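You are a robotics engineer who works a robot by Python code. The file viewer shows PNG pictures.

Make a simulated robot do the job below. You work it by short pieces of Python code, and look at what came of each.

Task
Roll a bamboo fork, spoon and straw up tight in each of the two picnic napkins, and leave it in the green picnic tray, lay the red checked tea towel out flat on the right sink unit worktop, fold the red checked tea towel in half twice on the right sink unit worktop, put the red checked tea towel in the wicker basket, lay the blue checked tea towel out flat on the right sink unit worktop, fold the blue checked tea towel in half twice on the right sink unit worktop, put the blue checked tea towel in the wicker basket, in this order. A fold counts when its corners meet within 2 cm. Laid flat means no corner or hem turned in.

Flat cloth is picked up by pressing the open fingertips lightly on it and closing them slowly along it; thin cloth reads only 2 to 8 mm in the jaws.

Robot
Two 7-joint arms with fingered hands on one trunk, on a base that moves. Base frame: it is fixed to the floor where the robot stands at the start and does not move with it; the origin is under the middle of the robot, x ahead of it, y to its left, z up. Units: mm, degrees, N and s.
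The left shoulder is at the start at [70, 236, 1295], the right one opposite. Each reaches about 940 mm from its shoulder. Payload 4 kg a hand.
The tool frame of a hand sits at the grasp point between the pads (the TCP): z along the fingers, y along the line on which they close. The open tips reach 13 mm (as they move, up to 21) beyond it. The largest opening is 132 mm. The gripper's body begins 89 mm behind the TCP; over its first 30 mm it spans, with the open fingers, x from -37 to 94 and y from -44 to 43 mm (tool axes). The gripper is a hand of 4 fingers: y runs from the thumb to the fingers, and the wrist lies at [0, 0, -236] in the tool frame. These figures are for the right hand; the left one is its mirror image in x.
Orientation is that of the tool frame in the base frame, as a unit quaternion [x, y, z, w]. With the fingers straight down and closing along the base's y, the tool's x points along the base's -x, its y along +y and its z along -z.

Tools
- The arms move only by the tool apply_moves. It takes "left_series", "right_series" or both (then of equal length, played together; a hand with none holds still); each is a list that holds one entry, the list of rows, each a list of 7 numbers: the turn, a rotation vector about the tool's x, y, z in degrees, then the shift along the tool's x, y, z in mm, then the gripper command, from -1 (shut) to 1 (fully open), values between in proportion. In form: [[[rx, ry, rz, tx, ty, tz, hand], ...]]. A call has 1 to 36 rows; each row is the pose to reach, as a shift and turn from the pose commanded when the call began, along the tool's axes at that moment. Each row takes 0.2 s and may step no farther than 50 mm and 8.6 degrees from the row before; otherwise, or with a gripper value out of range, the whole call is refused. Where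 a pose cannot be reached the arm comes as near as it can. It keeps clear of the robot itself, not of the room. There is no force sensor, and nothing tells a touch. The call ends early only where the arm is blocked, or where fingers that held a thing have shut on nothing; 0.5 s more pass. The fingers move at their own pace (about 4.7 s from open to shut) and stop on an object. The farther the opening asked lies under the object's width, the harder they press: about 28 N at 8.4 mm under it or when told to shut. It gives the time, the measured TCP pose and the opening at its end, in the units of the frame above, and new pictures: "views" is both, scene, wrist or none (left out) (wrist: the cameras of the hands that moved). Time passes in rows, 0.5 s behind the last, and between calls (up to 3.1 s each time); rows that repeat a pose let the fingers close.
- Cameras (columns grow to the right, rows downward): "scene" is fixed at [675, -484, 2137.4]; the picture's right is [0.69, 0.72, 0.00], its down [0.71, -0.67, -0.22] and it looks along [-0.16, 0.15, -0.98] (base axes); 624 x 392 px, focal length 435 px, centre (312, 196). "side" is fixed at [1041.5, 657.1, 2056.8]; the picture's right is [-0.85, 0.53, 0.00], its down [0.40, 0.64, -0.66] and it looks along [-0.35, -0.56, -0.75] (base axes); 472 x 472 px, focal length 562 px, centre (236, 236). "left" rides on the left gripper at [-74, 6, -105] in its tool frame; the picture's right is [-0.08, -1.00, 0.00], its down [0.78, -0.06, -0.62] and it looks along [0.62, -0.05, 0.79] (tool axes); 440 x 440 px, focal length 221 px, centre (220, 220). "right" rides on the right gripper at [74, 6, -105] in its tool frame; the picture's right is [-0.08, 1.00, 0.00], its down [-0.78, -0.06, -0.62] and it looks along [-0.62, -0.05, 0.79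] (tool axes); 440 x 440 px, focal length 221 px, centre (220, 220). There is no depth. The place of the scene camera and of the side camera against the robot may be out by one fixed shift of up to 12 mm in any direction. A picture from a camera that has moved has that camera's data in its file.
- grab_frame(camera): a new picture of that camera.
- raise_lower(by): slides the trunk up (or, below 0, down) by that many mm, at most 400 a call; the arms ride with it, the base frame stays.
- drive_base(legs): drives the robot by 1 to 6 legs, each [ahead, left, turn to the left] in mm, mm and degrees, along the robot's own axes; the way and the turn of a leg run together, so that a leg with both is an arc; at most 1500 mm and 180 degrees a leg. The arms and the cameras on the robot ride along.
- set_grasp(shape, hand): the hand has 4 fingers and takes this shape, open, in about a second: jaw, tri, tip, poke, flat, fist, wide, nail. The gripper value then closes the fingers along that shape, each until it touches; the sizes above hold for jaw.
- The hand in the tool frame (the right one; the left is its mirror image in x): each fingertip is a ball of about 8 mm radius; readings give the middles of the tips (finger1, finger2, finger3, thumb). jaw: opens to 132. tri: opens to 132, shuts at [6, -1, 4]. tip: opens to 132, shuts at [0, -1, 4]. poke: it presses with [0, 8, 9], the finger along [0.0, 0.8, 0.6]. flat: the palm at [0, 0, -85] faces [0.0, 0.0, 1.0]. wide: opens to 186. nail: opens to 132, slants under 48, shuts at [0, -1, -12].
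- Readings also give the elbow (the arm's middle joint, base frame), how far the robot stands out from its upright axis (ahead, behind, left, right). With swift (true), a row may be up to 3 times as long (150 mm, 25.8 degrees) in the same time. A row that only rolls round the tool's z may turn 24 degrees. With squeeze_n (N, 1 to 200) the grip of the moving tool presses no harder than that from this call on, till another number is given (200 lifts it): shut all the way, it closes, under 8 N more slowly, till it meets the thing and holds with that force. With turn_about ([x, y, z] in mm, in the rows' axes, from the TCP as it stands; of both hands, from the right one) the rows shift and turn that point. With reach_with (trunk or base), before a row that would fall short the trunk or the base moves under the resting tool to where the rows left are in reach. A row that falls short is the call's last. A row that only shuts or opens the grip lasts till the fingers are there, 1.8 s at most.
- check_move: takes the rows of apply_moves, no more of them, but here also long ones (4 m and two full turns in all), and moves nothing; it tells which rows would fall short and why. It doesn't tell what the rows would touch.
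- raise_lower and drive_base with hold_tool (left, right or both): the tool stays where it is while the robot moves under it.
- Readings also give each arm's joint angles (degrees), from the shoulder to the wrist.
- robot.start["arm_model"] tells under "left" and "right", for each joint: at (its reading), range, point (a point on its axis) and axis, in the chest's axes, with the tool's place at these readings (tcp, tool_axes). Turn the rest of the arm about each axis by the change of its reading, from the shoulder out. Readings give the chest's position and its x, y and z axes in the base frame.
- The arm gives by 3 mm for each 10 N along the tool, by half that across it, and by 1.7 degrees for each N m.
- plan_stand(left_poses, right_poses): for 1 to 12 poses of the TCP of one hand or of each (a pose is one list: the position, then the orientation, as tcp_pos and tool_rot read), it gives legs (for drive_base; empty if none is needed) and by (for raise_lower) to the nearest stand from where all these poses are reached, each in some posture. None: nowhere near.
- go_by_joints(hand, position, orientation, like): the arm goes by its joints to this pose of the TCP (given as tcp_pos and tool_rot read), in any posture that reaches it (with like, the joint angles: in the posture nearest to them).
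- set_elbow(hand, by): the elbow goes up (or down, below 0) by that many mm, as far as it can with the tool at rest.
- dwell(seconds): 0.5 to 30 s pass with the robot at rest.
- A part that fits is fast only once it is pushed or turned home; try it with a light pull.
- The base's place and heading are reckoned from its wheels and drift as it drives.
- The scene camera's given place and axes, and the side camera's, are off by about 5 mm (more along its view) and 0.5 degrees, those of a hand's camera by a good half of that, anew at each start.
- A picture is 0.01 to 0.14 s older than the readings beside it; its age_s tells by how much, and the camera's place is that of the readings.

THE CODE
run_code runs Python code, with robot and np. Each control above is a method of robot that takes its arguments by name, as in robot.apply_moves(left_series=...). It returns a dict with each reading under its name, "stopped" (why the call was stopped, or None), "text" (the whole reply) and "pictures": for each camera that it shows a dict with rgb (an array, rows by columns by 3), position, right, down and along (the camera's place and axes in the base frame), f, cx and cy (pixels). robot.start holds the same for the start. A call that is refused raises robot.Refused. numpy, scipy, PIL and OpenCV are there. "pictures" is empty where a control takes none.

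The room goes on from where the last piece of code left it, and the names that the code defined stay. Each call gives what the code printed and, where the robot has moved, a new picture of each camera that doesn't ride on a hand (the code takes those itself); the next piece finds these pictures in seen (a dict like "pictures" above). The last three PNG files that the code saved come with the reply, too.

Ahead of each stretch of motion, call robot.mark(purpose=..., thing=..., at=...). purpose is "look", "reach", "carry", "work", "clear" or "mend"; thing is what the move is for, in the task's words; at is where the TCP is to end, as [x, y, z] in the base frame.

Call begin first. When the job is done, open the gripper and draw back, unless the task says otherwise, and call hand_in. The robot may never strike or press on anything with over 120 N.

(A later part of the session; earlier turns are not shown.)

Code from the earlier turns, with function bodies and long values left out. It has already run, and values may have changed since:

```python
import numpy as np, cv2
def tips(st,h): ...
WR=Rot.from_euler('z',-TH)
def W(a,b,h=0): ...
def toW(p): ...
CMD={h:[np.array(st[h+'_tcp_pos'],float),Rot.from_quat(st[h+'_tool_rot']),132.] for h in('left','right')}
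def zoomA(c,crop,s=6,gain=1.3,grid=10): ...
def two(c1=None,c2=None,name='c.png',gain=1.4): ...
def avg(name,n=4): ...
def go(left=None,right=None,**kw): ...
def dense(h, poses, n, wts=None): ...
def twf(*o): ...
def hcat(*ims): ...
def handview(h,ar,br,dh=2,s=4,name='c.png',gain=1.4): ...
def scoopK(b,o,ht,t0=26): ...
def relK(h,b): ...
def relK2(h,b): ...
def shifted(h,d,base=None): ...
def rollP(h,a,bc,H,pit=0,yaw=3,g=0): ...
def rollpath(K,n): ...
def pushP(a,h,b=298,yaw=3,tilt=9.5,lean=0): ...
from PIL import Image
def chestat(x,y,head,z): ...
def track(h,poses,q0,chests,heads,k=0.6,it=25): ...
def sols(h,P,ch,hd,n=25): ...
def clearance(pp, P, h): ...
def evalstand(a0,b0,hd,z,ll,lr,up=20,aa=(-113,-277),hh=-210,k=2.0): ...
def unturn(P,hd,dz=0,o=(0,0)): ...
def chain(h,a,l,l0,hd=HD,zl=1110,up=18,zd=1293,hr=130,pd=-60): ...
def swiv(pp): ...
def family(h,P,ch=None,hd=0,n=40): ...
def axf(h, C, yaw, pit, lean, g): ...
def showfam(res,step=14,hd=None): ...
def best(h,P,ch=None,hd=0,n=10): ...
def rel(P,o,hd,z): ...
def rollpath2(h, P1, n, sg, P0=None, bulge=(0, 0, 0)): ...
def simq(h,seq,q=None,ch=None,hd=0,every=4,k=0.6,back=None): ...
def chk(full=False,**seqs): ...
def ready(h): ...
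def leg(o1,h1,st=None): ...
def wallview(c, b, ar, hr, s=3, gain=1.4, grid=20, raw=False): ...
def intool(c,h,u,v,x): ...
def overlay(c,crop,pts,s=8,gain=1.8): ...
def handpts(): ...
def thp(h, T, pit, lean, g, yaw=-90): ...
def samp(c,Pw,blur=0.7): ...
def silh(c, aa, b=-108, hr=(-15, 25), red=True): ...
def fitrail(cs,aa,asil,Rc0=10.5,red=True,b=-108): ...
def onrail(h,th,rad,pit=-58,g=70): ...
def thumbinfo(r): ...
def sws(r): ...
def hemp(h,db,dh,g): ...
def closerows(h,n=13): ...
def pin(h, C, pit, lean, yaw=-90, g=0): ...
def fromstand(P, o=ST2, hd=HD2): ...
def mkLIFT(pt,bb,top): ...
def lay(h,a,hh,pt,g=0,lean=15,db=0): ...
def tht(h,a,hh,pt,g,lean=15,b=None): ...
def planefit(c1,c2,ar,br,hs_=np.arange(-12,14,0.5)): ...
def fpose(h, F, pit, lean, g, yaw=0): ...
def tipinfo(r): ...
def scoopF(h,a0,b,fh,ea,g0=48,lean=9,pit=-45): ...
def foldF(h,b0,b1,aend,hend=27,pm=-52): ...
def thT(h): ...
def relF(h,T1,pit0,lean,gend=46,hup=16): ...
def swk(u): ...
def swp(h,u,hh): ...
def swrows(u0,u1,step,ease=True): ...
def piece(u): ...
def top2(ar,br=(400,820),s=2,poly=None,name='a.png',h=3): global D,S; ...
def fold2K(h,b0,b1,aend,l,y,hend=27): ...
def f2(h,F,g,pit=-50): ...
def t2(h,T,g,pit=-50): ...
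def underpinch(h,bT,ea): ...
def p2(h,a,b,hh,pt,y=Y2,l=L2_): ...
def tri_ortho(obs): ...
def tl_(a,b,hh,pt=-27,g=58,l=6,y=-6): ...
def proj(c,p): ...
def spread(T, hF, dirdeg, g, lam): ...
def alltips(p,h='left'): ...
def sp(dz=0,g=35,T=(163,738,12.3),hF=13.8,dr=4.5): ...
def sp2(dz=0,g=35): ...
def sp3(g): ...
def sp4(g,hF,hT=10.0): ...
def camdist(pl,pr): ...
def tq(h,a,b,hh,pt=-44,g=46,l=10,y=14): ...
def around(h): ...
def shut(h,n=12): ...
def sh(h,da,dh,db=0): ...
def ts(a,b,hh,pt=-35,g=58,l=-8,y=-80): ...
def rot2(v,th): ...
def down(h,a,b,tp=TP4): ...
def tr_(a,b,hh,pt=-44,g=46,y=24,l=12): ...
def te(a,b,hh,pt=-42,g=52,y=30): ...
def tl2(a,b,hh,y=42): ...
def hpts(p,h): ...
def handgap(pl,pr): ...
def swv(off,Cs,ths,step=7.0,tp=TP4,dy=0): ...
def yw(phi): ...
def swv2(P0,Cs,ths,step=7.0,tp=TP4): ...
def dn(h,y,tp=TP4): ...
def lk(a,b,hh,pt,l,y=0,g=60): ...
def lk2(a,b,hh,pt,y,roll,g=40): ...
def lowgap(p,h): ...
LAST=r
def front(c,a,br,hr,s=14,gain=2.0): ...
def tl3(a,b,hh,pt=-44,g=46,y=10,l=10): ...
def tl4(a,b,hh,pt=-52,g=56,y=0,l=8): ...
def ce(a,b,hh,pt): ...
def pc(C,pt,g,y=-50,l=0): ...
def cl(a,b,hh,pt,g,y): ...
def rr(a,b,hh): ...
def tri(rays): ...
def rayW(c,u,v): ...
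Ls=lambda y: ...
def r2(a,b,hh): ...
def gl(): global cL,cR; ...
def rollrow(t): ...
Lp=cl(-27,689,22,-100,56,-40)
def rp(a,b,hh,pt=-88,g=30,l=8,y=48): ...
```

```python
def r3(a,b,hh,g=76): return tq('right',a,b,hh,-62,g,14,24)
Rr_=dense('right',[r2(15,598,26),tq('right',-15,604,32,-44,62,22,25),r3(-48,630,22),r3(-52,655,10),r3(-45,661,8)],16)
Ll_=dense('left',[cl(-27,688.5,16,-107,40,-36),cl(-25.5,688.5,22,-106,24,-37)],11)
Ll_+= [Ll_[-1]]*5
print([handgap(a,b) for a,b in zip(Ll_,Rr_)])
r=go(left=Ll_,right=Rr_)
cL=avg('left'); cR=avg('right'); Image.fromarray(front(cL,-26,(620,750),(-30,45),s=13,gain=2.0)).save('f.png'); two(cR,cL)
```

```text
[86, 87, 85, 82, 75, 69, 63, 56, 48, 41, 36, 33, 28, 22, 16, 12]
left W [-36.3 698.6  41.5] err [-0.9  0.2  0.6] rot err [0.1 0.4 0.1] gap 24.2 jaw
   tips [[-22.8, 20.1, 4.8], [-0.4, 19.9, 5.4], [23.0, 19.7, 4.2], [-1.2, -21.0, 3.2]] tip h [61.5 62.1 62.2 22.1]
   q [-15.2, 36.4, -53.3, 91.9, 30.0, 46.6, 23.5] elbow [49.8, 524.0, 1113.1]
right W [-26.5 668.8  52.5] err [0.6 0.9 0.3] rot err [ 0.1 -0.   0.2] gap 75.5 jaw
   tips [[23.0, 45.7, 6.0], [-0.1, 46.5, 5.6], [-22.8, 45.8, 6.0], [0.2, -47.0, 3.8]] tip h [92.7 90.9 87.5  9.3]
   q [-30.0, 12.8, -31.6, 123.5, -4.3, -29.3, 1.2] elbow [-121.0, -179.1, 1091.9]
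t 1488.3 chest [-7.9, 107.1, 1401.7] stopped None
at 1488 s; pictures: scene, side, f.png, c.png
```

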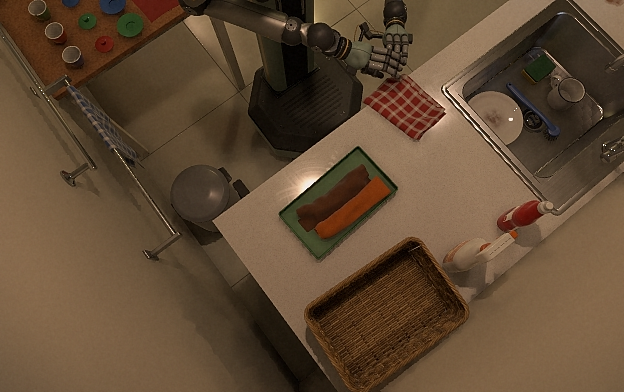

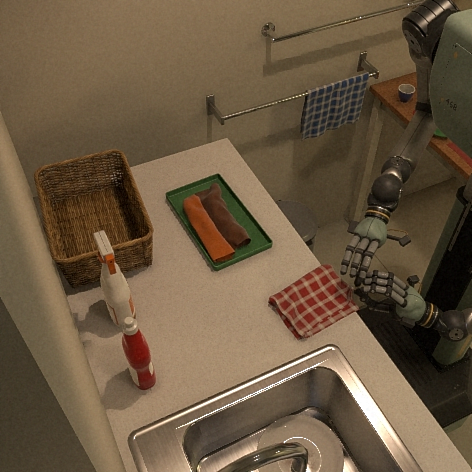

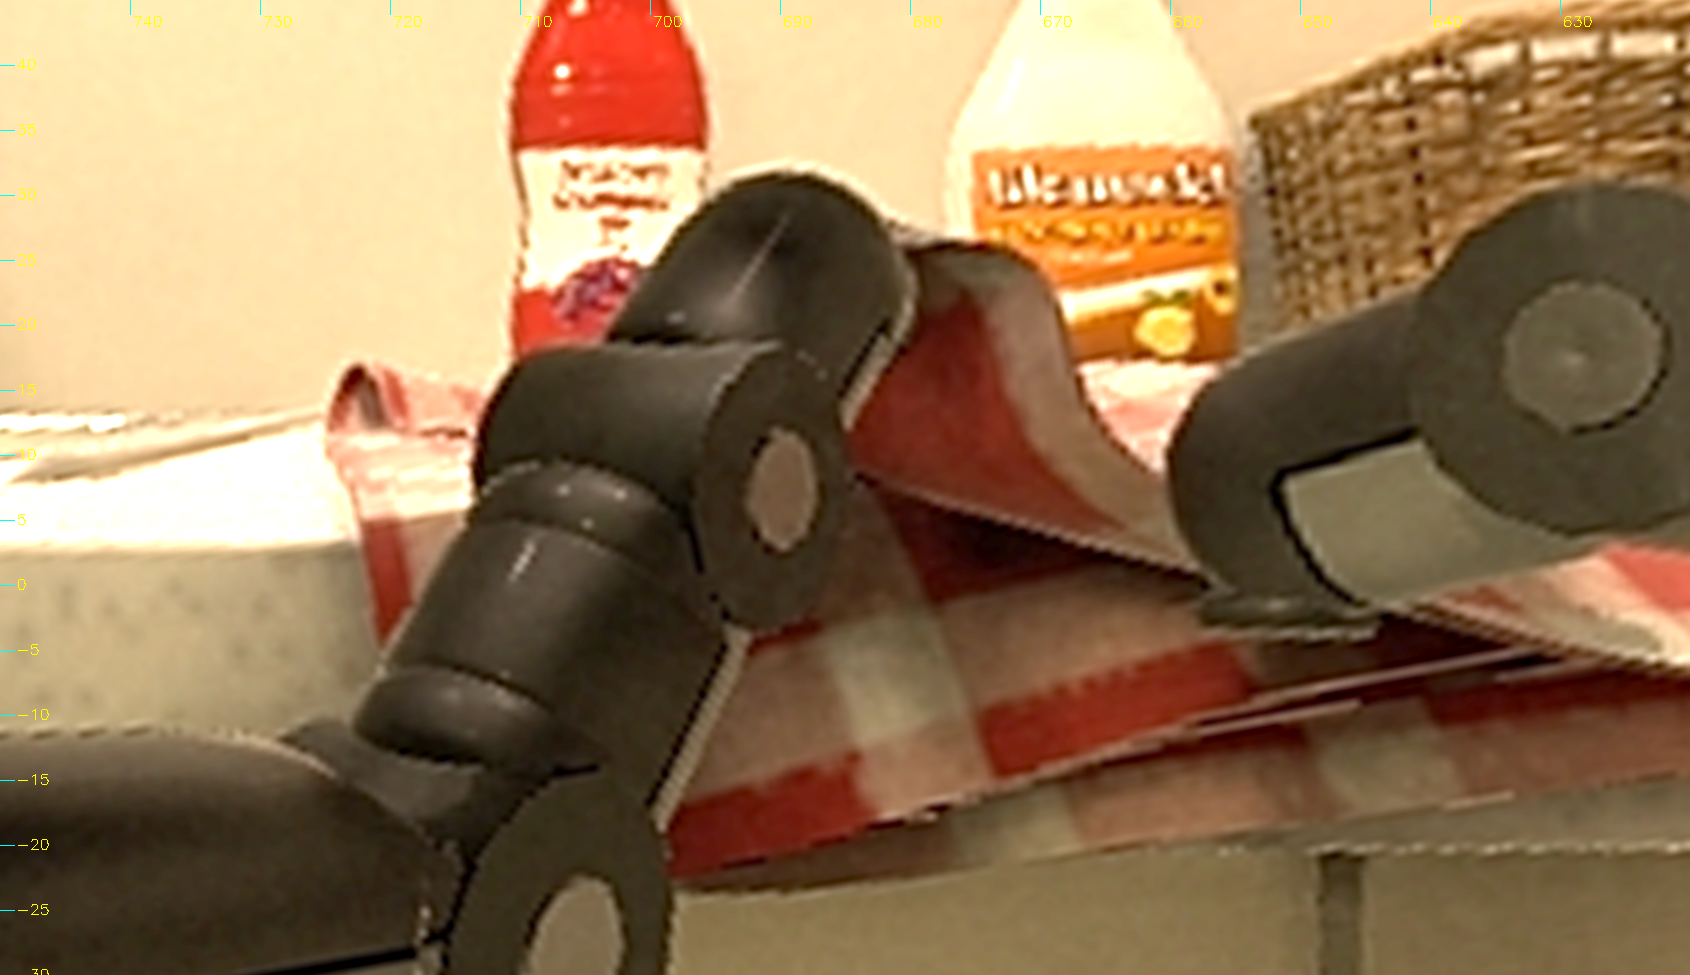

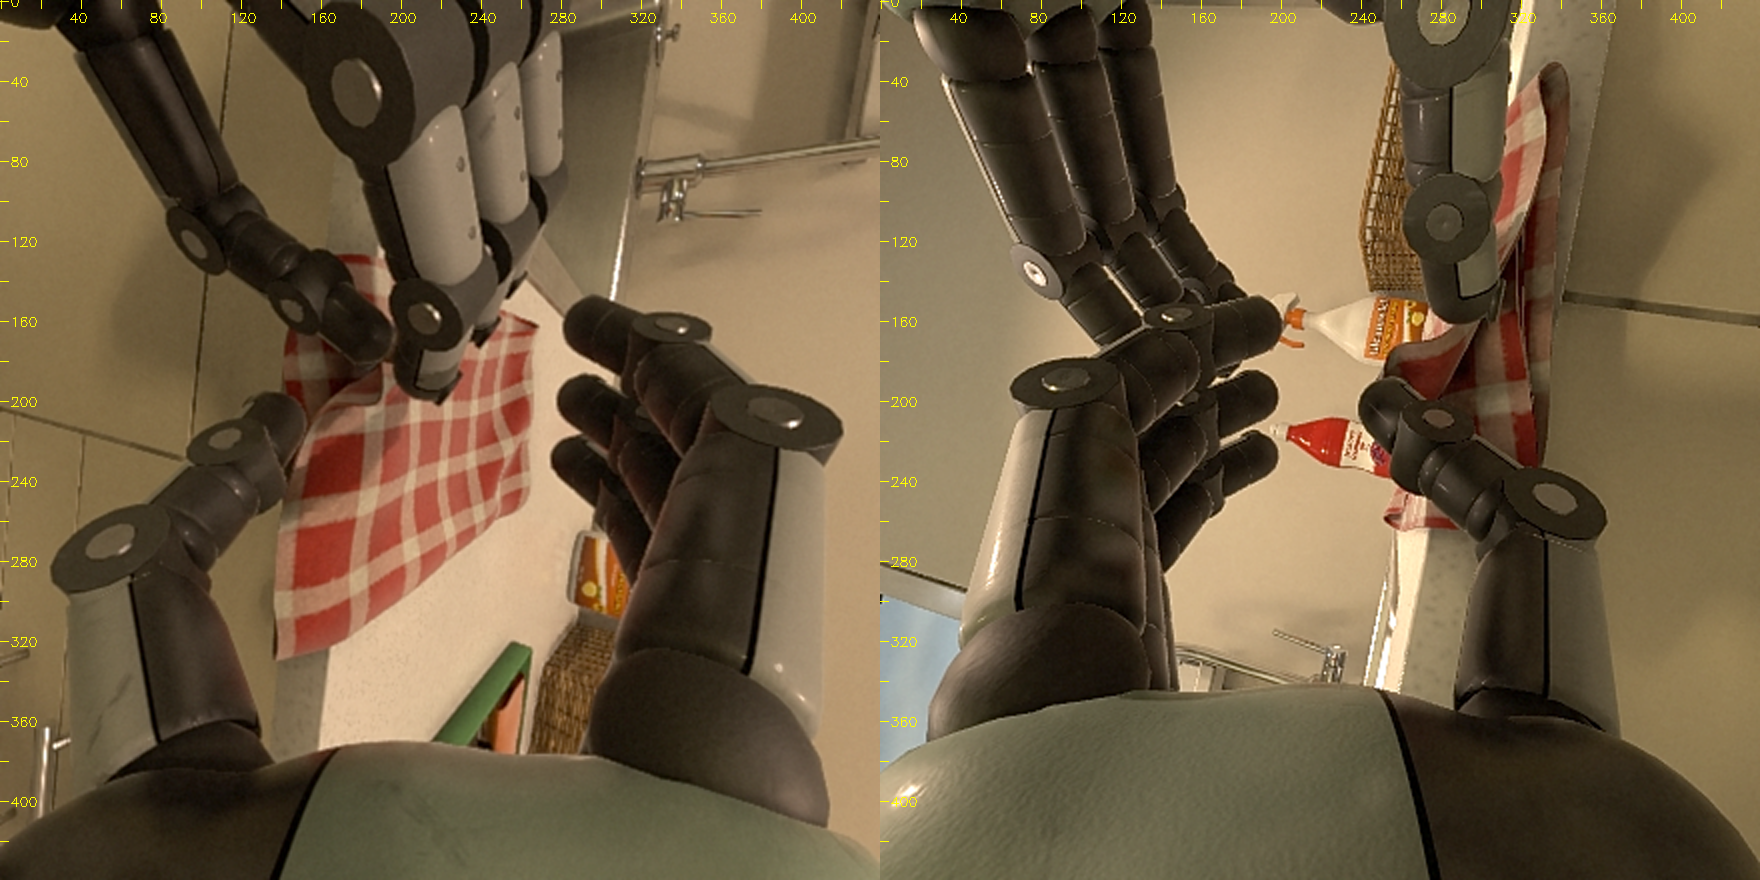

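```python
def hg2(pl,pr):
    L=hpts(pl,'left');R_=hpts(pr,'right'); m=min((np.linalg.norm(a-b)-r1-r2,i,j) for i,(a,r1) in enumerate(L) for j,(b,r2) in enumerate(R_)); return (round(m[0]),m[1],m[2])
for p in [(-45,661,8),(-35,664,8),(-25,667,8),(-15,669,9),(-12,669,11)]: print(p,hg2(CMD['left'],r3(*p)),hg2(CMD['left'],r3(*p,90)))
oL=toW(cL['position']); print(oL.round(0))
Image.fromarray(zoomA(cR,(120,120,260,260),7,1.9,10)).save('g.png')
top2((-70,200),(560,780),3.6,None,'a.png',3)
```

```text
(-45, 661, 8) (12, 9, 9) (20, 13, 13)
(-35, 664, 8) (13, 9, 9) (14, 13, 13)
(-25, 667, 8) (10, 13, 13) (10, 13, 13)
(-15, 669, 9) (11, 13, 13) (11, 13, 13)
(-12, 669, 11) (12, 13, 13) (12, 13, 13)
[-162.  714.   15.]
at 1488 s; pictures: g.png, a.png
```

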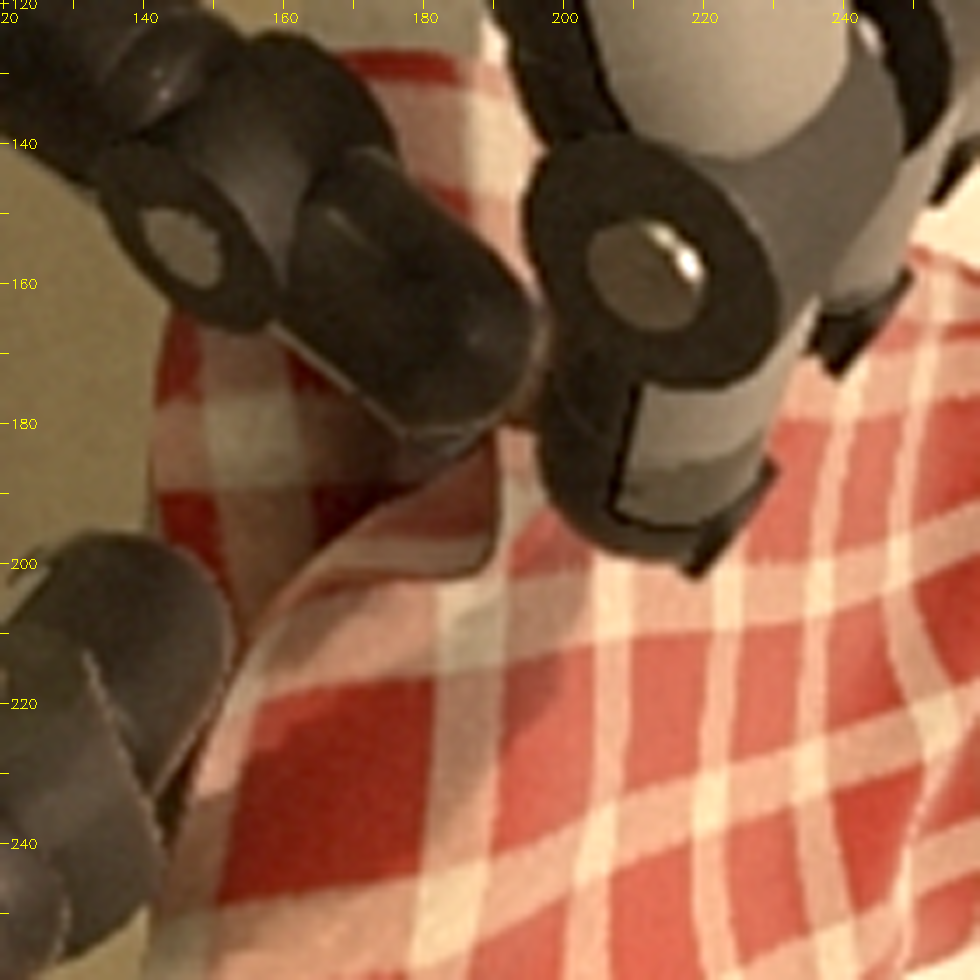

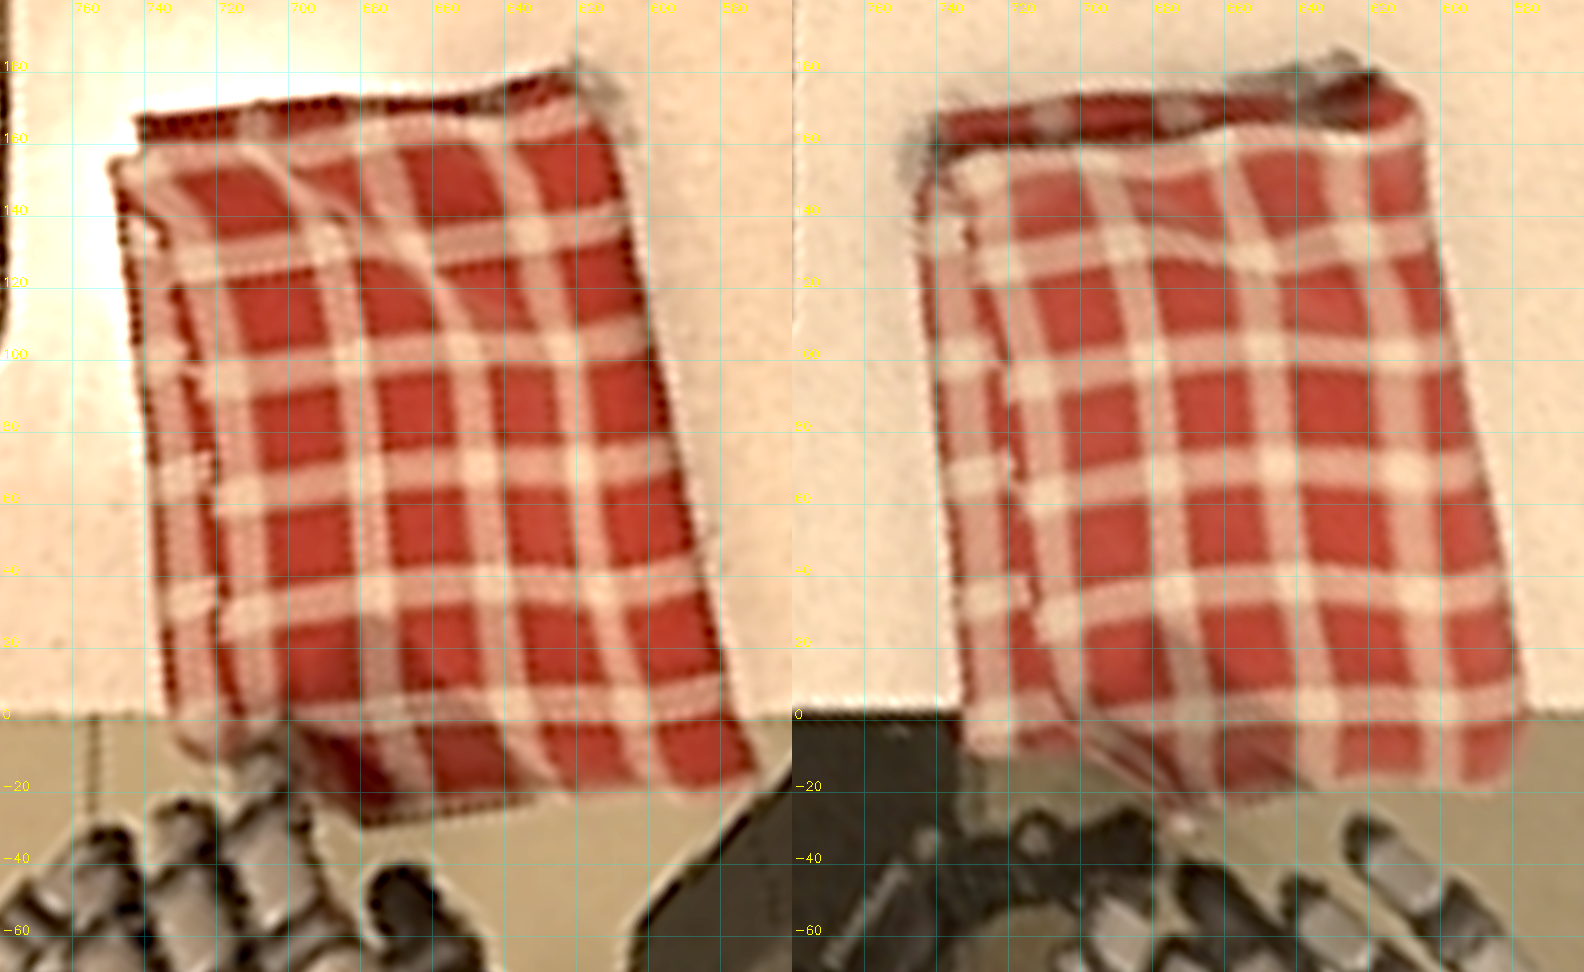

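```python
r=go(right=dense('right',[r3(-32,667,7,84),r3(-20,669.5,8,88),r3(-15,669,11,88)],7),quiet=True)
r=go(left=dense('left',[cl(-31,692,25,-104,24,-37),cl(-42,701,22,-100,26,-38)],5))
cL=avg('left'); cR=avg('right'); Image.fromarray(front(cL,-22,(620,750),(-30,45),s=13,gain=2.0)).save('f.png'); Image.fromarray(zoomA(cR,(110,120,250,260),7,1.9,10)).save('g.png')
```

```text
left W [-51.3 709.6  43.6] err [-1.1 -0.2  0.8] rot err [-0.2  0.1  0.1] gap 25.3 jaw
   tips [[-22.5, 21.0, 4.8], [0.3, 21.0, 5.6], [22.6, 21.5, 5.3], [-0.7, -21.5, 3.6]] tip h [64.7 65.3 66.1 23.1]
   q [-17.7, 42.5, -53.9, 98.9, 28.9, 39.9, 22.7] elbow [48.1, 553.9, 1136.2]
t 1491.7 chest [-7.9, 107.4, 1401.7] stopped None
at 1492 s; pictures: scene, side, f.png, g.png
```

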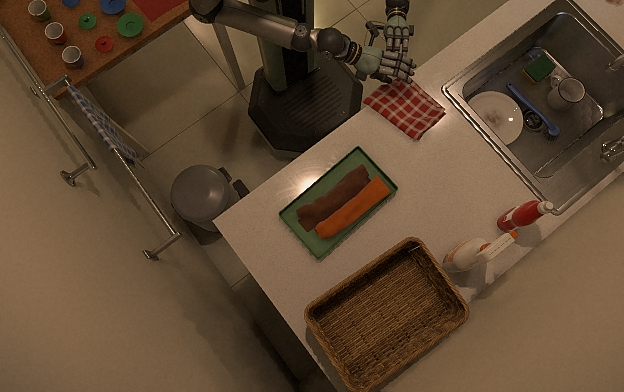

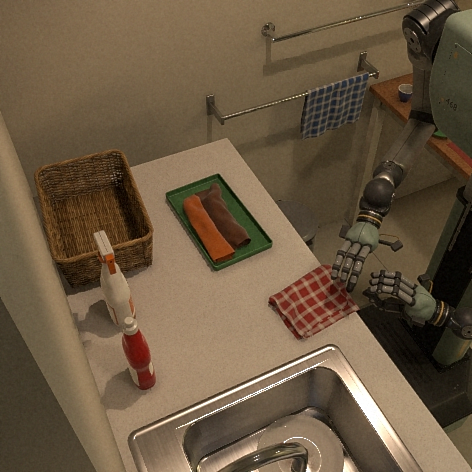

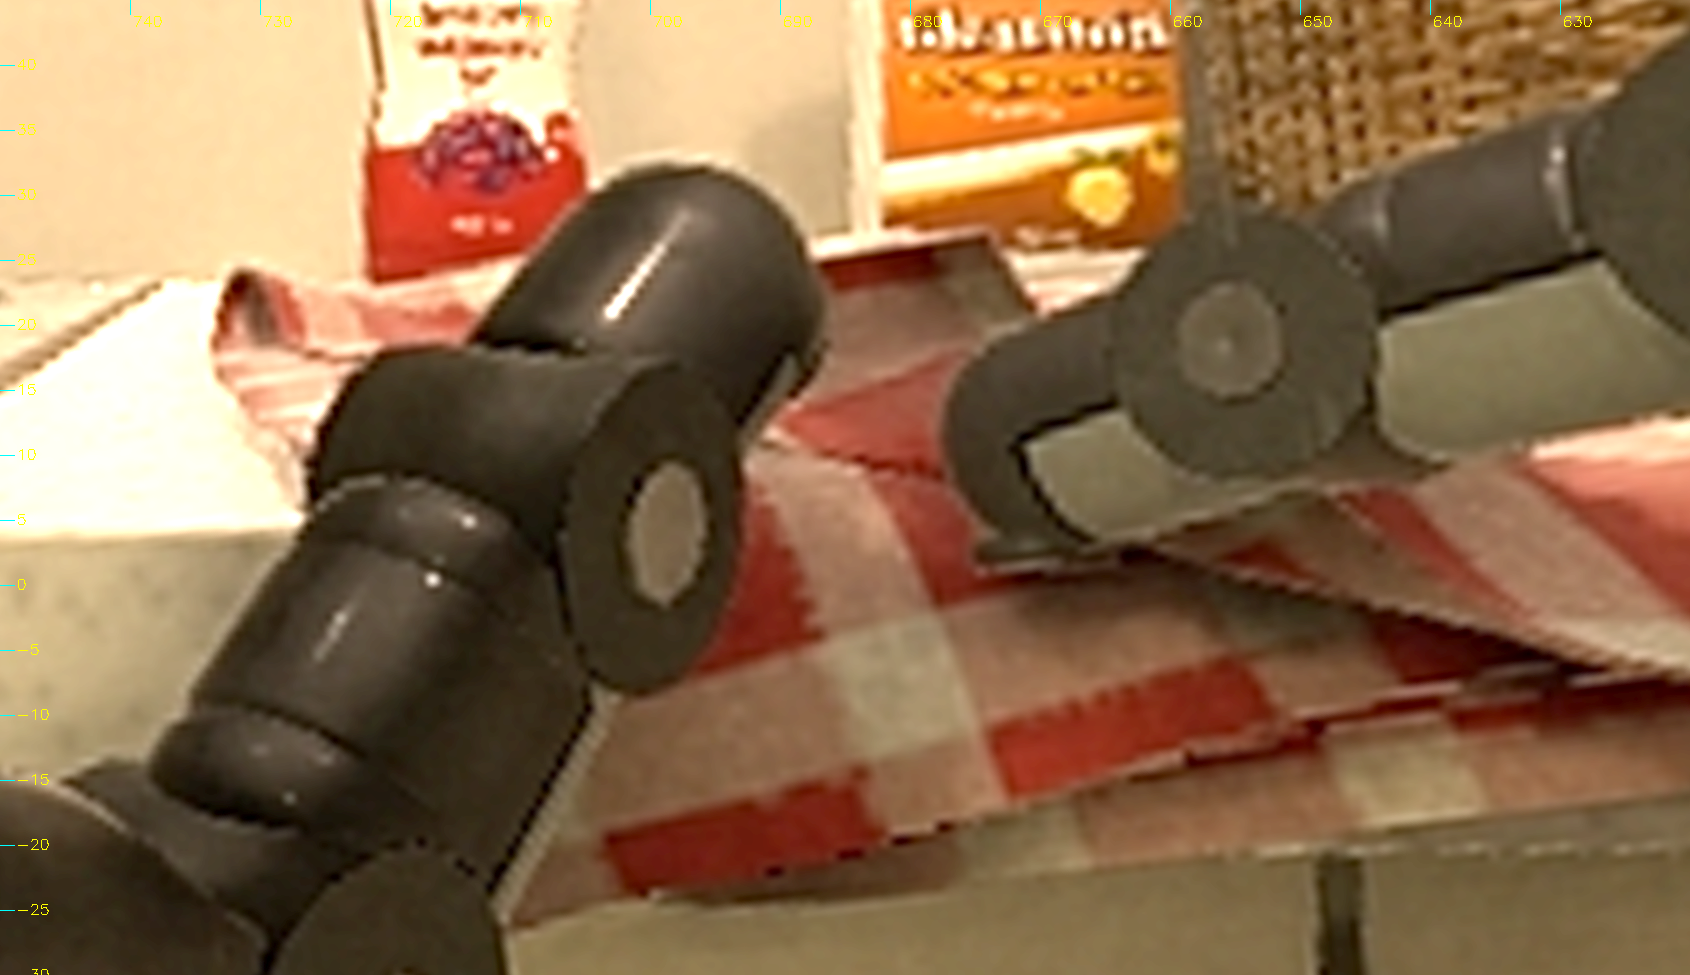

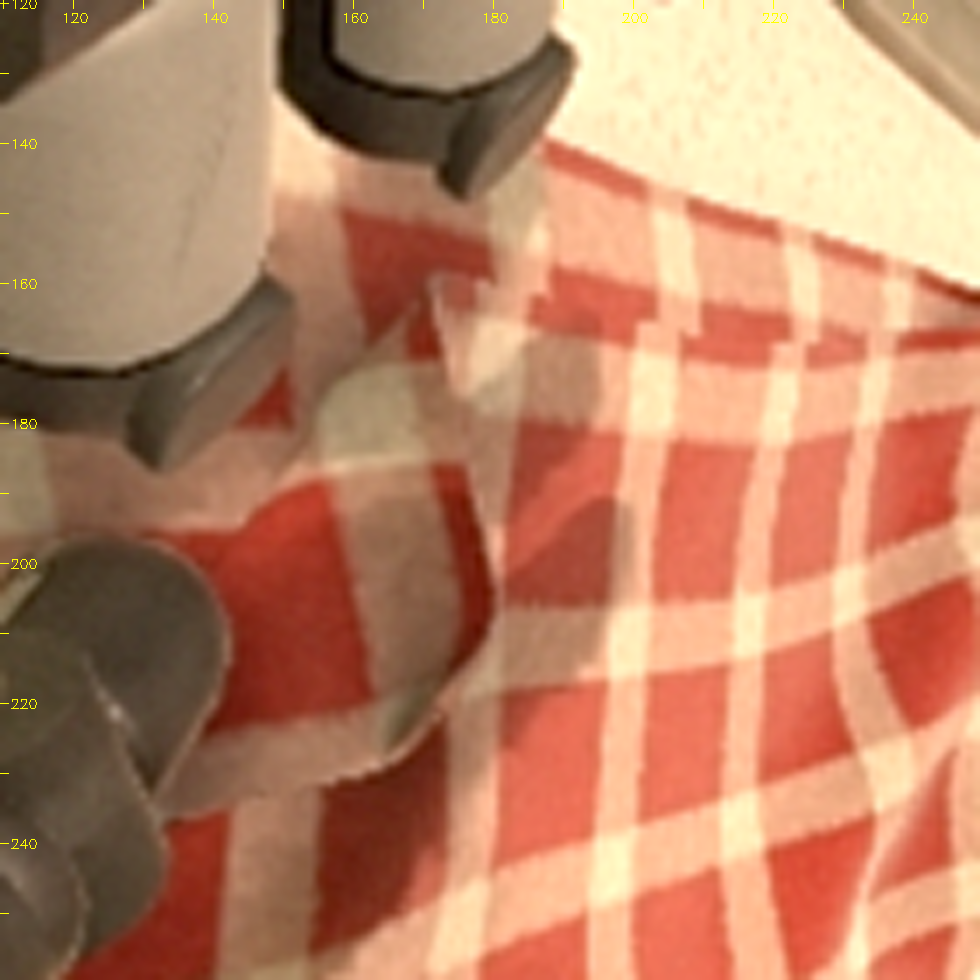

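```python
oL=toW(cL['position']); print(oL.round(0),toW(cR['position']).round(0))
for nm,l,rpx in [('tip',(674,27),(174,219)),('tip2',(674,27),(179,211)),('hemnode',(670,20.5),(165,228)),('side',(686,25.5),(181,203)),('side2',(686,25.5),(178,188)),('redcorner',(677,18),(163,221))]:
    p=tri([(oL,(-22,*l)),rayW(cR,*rpx)]); q=oL+(p-oL)*(-22-oL[0])/(p[0]-oL[0]); print(nm,p.round(1),proj(cR,W(*p)).round(1),q.round(1))
print(toW(tips(LAST,'right')[3]).round(1))
top2((-50,60),(620,760),6,None,'a.png',20)
Image.fromarray(np.ascontiguousarray(np.rot90(zoomA(cL,(200,130,300,230),9,2.0,10),-1))).save('g.png')
```

```text
[-178.  729.   28.] [-107.  679.  123.]
tip [  5.3 666.3  27.3] [172.4 221.5] [-22.  675.7  27.5]
tip2 [  5.7 669.3  28.5] [174.6 217.4] [-22.  678.2  28.4]
hemnode [  7.4 659.9  19.3] [164.3 229.2] [-22.  670.9  20.7]
side [ 13.4 677.7  25.3] [179.9 204.8] [-22.  687.2  25.9]
side2 [  3.7 683.8  27. ] [173.5 194.6] [-22.  690.2  27.2]
redcorner [  9.5 665.8  15.7] [163.5 220.1] [-22.  676.4  17.8]
[-15.3 669.4  11.4]
at 1492 s; pictures: a.png, g.png
```

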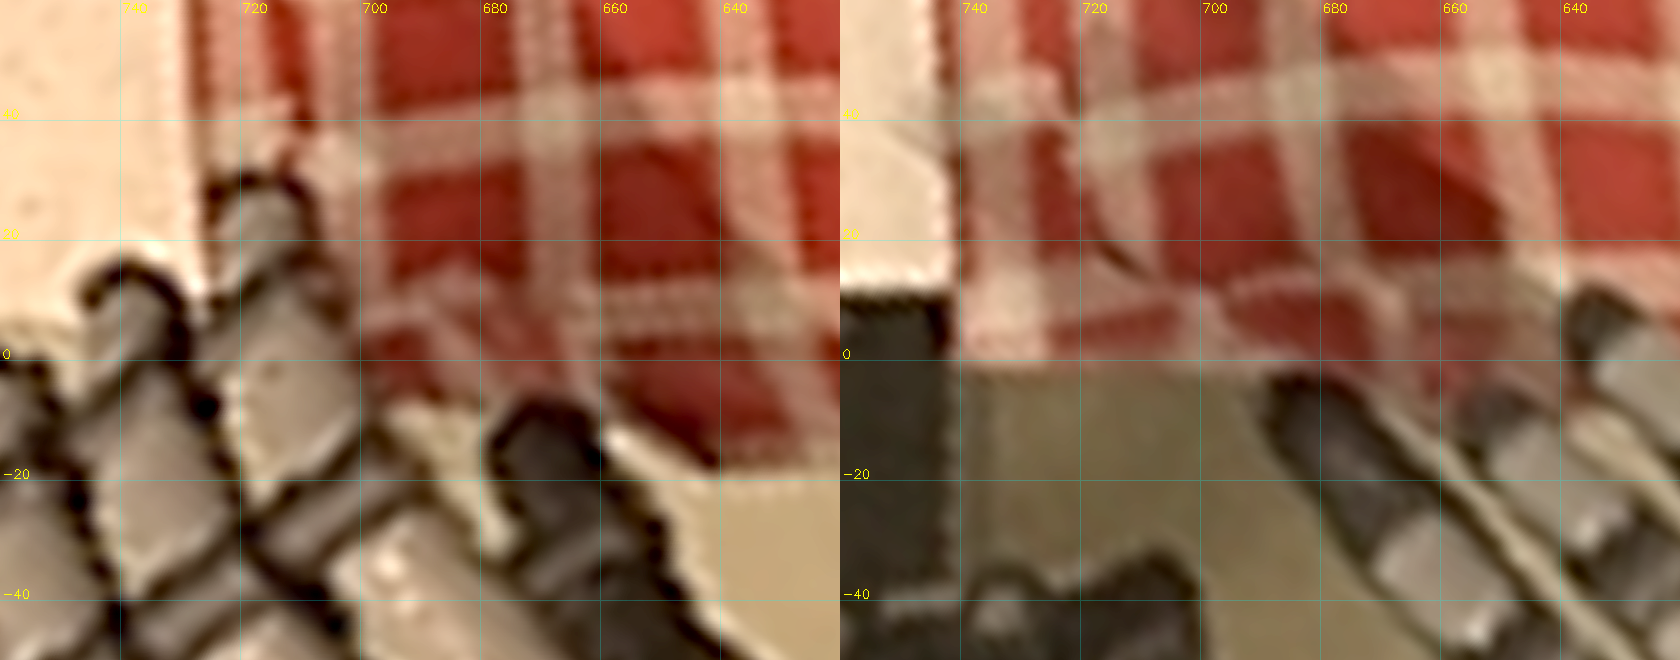

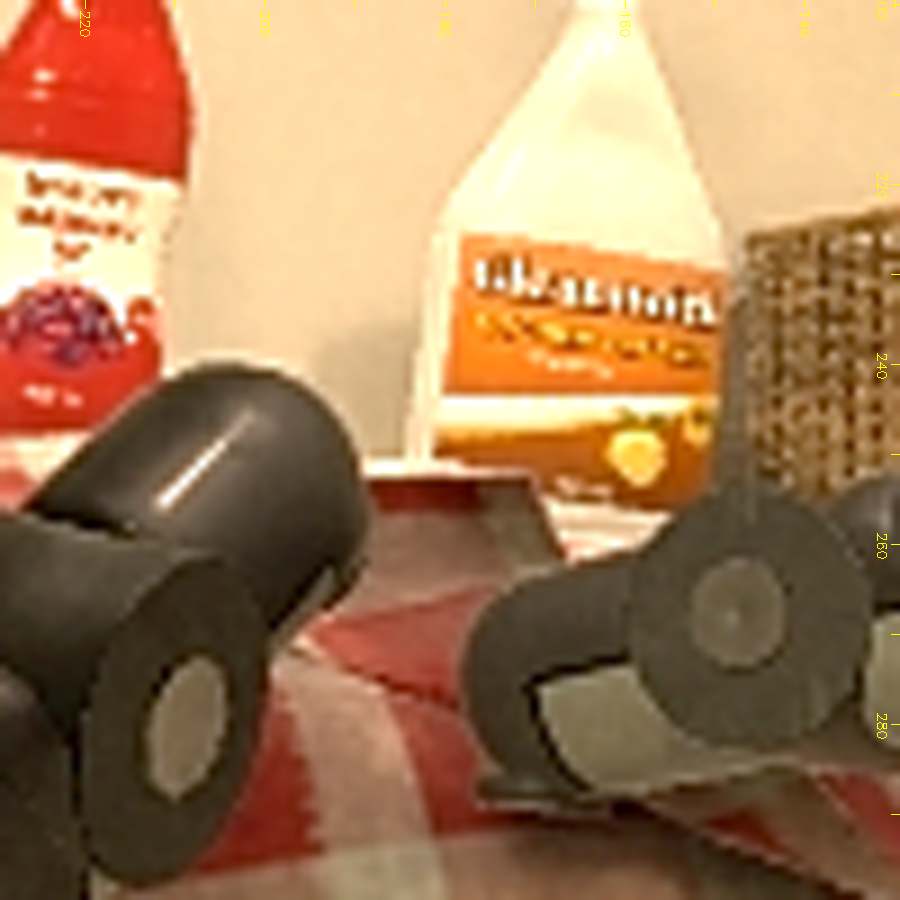

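```python
L1=dense('left',[cl(-26,698,21,-85,26,-37),cl(-10,692,19,-72,28,-37)],6)
print([hg2(p,CMD['right']) for p in L1])
sv={h:list(CMD[h]) for h in CMD}; CMD['left']=list(L1[-1])
L2=dense('left',[cl(-10,689,19,-70,28,-37),cl(-12,684,20,-66,32,-36),cl(-13,682.5,20.5,-60,36,-35)],10,wts=[1,1.3,1.7])
R2=dense('right',[r3(-24,664,10,88),r3(-42,650,12,84),r3(-56,620,24,70)],10,wts=[1,1.3,1.7])
print([hg2(a,b) for a,b in zip(L2,R2)]); CMD.update(sv)
```

```text
[(21, 6, 0), (23, 13, 13), (19, 13, 13), (15, 13, 13), (6, 10, 9), (-1, 10, 9)]
[(-3, 10, 9), (-5, 10, 9), (-5, 10, 9), (-5, 10, 9), (-5, 0, 0), (-3, 0, 0), (-7, 6, 9), (-10, 6, 9), (-9, 6, 9), (-4, 6, 9)]
at 1492 s; pictures: none, as the robot has not moved
```

```python
sv={h:list(CMD[h]) for h in CMD}
L1=dense('left',[cl(-26,698,22,-93,22,-39),cl(-10,692,20,-86,20,-42)],6); R1=dense('right',[r3(-15,669,11,100)],6)
print([hg2(a,b) for a,b in zip(L1,R1)])
CMD['left']=list(L1[-1]); CMD['right']=list(R1[-1])
L2=dense('left',[cl(-10,689,20,-86,20,-42),cl(-12,684,20.5,-84,24,-41),cl(-13,682.5,21,-76,30,-38)],11,wts=[1,1.3,2.2])
R2=dense('right',[r3(-23,663,10,100),r3(-38,644,14,96),tq('right',-42,600,32,-50,70,22,26)],11,wts=[1,1.3,2.2])
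print([hg2(a,b) for a,b in zip(L2,R2)]); CMD.update(sv)
if min(hg2(a,b)[0] for a,b in zip(L1+L2,R1+R2))>=8:
    r=go(left=L1+L2,right=R1+R2)
    cL=avg('left'); cR=avg('right'); two(cR,cL)
    Image.fromarray(np.ascontiguousarray(np.rot90(zoomA(cL,(180,150,300,270),8,2.0,10),-1))).save('g.png')
```

```text
[(23, 6, 0), (22, 13, 13), (18, 13, 13), (15, 13, 13), (12, 13, 13), (10, 13, 13)]
[(11, 13, 13), (13, 13, 13), (16, 13, 13), (19, 10, 9), (19, 10, 9), (21, 10, 9), (21, 6, 9), (18, 6, 9), (17, 6, 9), (17, 6, 9), (19, 6, 9)]
left W [-14.1 684.8  45.9] err [-0.9 -0.2  0.9] rot err [-0.1  0.1  0.1] gap 27.9 jaw
   tips [[-24.1, 22.7, 4.8], [-0.1, 22.9, 5.2], [22.9, 23.3, 5.1], [0.2, -23.9, 4.1]] tip h [67.3 66.9 66.8 21.7]
   q [-11.7, 50.4, -54.9, 117.8, 18.8, 0.9, 23.6] elbow [86.0, 584.8, 1161.1]
right W [-17.6 610.1  69. ] err [0.3 0.  0.1] rot err [ 0.1 -0.1  0.1] gap 73.0 jaw
   tips [[23.5, 42.7, 4.8], [0.1, 43.9, 4.6], [-23.1, 43.3, 4.8], [0.4, -47.6, 4.0]] tip h [104.4  99.8  93.6  30.3]
   q [-16.1, 27.5, -20.4, 129.2, -41.2, -37.4, 46.0] elbow [-42.0, -277.9, 1091.9]
t 1495.6 chest [-7.5, 106.6, 1400.8] stopped None
at 1496 s; pictures: scene, side, c.png, g.png
```

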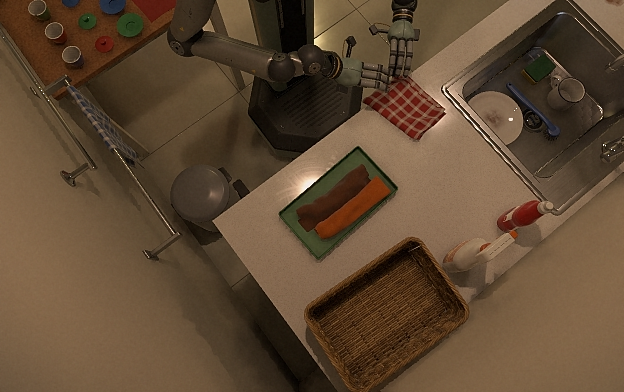

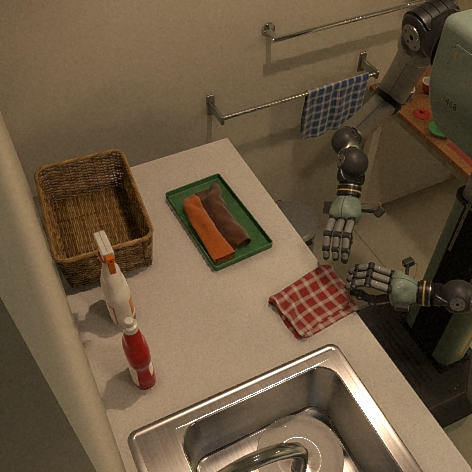

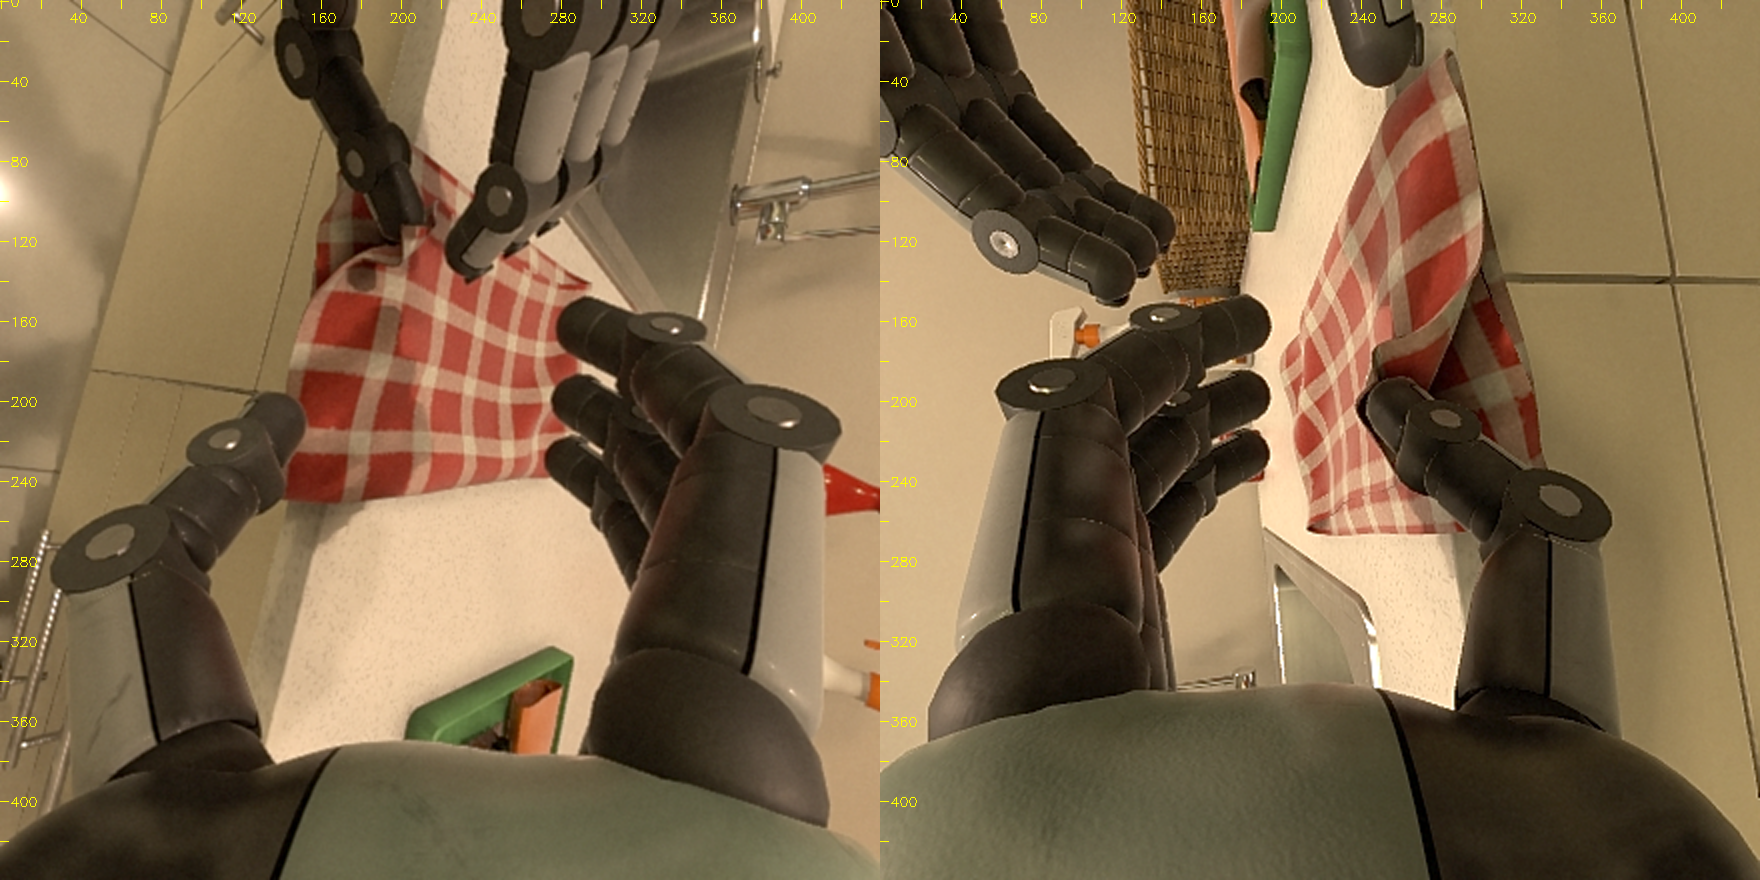

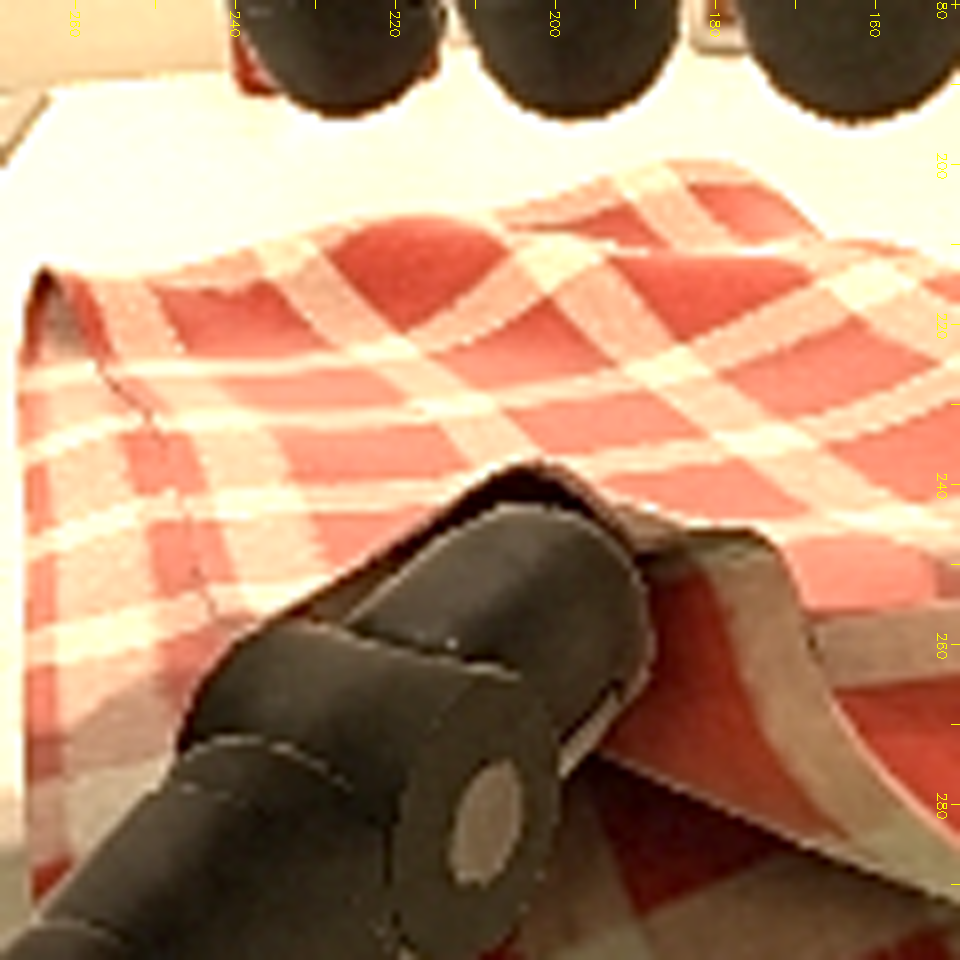

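```python
Image.fromarray(zoomA(cR,(165,85,235,155),14,1.9,5)).save('g.png')
T=tips(LAST,'left')[3]; print(toW(T).round(1),proj(cR,T).round(1),proj(cL,T).round(1),toW(cR['position']).round(0),toW(cL['position']).round(0))
```

```text
[-15.6 685.8  21.7] [196.3 105.7] [257.8 207.6] [-113.  596.  155.] [-138.  702.   77.]
at 1496 s; pictures: g.png
```

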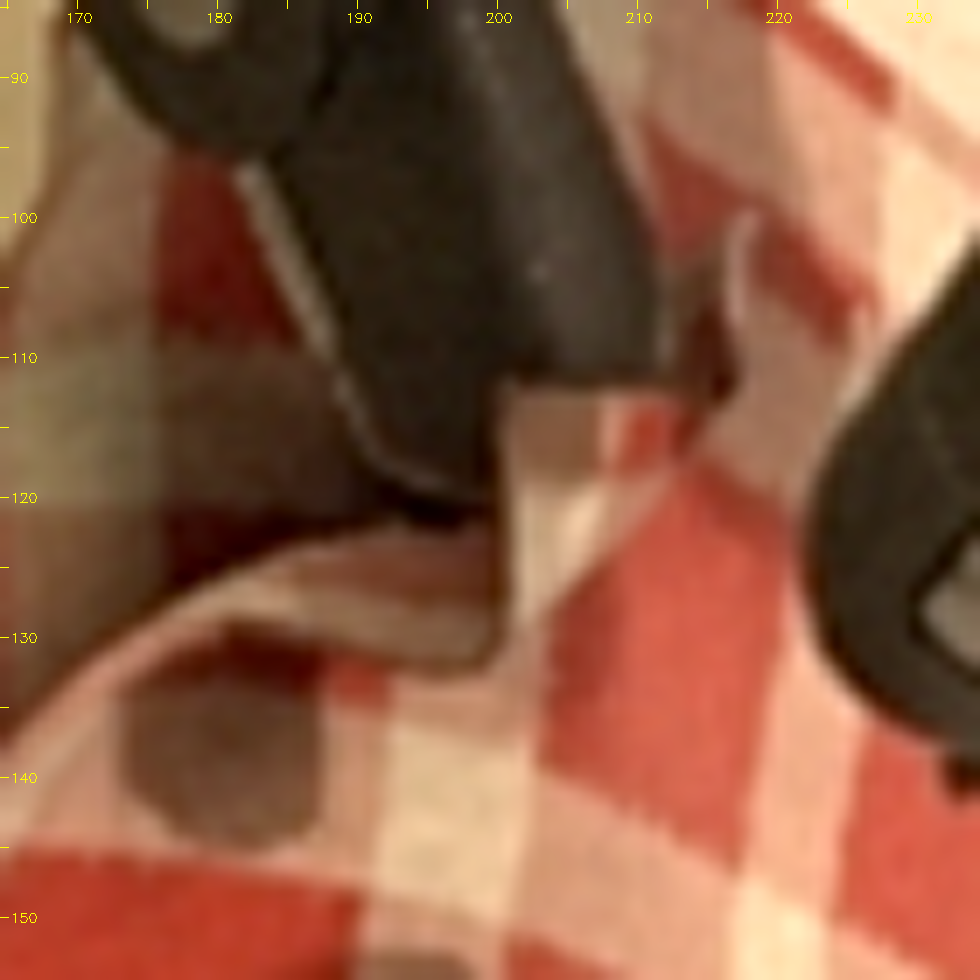

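```python
tp_=tri([rayW(cL,248.3,190),rayW(cR,200.5,111.7)]); n1=tri([rayW(cL,246.5,173.5),rayW(cR,200,131)]); n2=tri([rayW(cL,237.5,202),rayW(cR,216,112)]); Bc=tri([rayW(cL,256.5,203),rayW(cR,200.5,108.5)])
print(tp_.round(1),n1.round(1),n2.round(1),Bc.round(1),np.linalg.norm(tp_-n1),np.linalg.norm(tp_-n2),np.linalg.norm(n1-n2),np.linalg.norm(tp_-Bc))
nn=np.cross(n1-tp_,n2-tp_); nn/=np.linalg.norm(nn); print(nn.round(2),(tp_-Bc).round(1),(n1-Bc).round(1),(n2-Bc).round(1))
Rw=WR.inv()*CMD['left'][1]; print('tool',[Rw.inv().apply(v-Bc).round(1) for v in(tp_,n1,n2)])
```

```text
[-18.4 676.8  29.5] [-13.2 665.4  27.4] [ -7.7 681.9  33.4] [-13.6 683.7  22.8] 12.74787839880461 12.440377733393957 18.359536378607903 10.77683178660475
[-0.21 -0.27  0.94] [-4.8 -6.9  6.7] [  0.4 -18.3   4.6] [ 5.9 -1.8 10.6]
tool [array([-8.5,  6.6, -0.3]), array([-13. ,   7.3,  11.6]), array([ 2.5, 11.6,  2.8])]
at 1496 s; pictures: none, as the robot has not moved
```

```python
Ll_=dense('left',[cl(-12.5,678,21.5,-76,22,-38),cl(-11.5,674.5,22,-76,14,-38)],9)
Rr_=dense('right',[tq('right',-5,592,34,-38,54,26,26),r2(15,596,24),r2(16,597,12)],9)
print([hg2(a,b) for a,b in zip(Ll_,Rr_)])
r=go(left=Ll_+[Ll_[-1]],right=Rr_)
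cL=avg('left'); cR=avg('right'); T=tips(LAST,'left')[3]; u,v=[int(np.clip(x-40,0,360)) for x in proj(cR,T)+[10,10]]
Image.fromarray(hcat(zoomA(cR,(u,v,u+80,v+80),11,1.9,5),np.ascontiguousarray(np.rot90(zoomA(cL,(200,160,280,240),11,2.0,10),-1)))).save('g.png')
```

```text
[(24, 5, 9), (28, 5, 9), (32, 5, 9), (36, 5, 9), (41, 5, 9), (44, 9, 9), (45, 9, 9), (44, 9, 9), (43, 9, 9)]
left W [-14.6 678.1  39. ] err [-1.4 -0.1  0.7] rot err [-0.1  0.1  0.1] gap 16.5 jaw
   tips [[-23.4, 15.1, 4.7], [-1.1, 16.2, 4.4], [23.0, 15.7, 3.6], [0.3, -13.1, 3.5]] tip h [53.1 53.7 52.9 25.4]
   q [-11.5, 48.8, -55.4, 116.4, 18.7, 1.2, 22.8] elbow [83.8, 578.9, 1154.1]
right W [ 40.5 606.7  34.7] err [0.5 0.1 1.8] rot err [-0.2 -0.   0.2] gap 44.7 jaw
   tips [[22.5, 31.4, 5.8], [0.2, 31.0, 4.4], [-23.2, 31.1, 5.0], [-0.1, -30.5, 3.0]] tip h [56.5 48.5 38.8 15.8]
   q [10.0, 25.8, -25.2, 110.4, -69.3, -33.4, 75.3] elbow [100.0, -284.0, 1093.0]
t 1498.1 chest [-7.1, 106.3, 1400.9] stopped None
at 1498 s; pictures: scene, side, g.png
```

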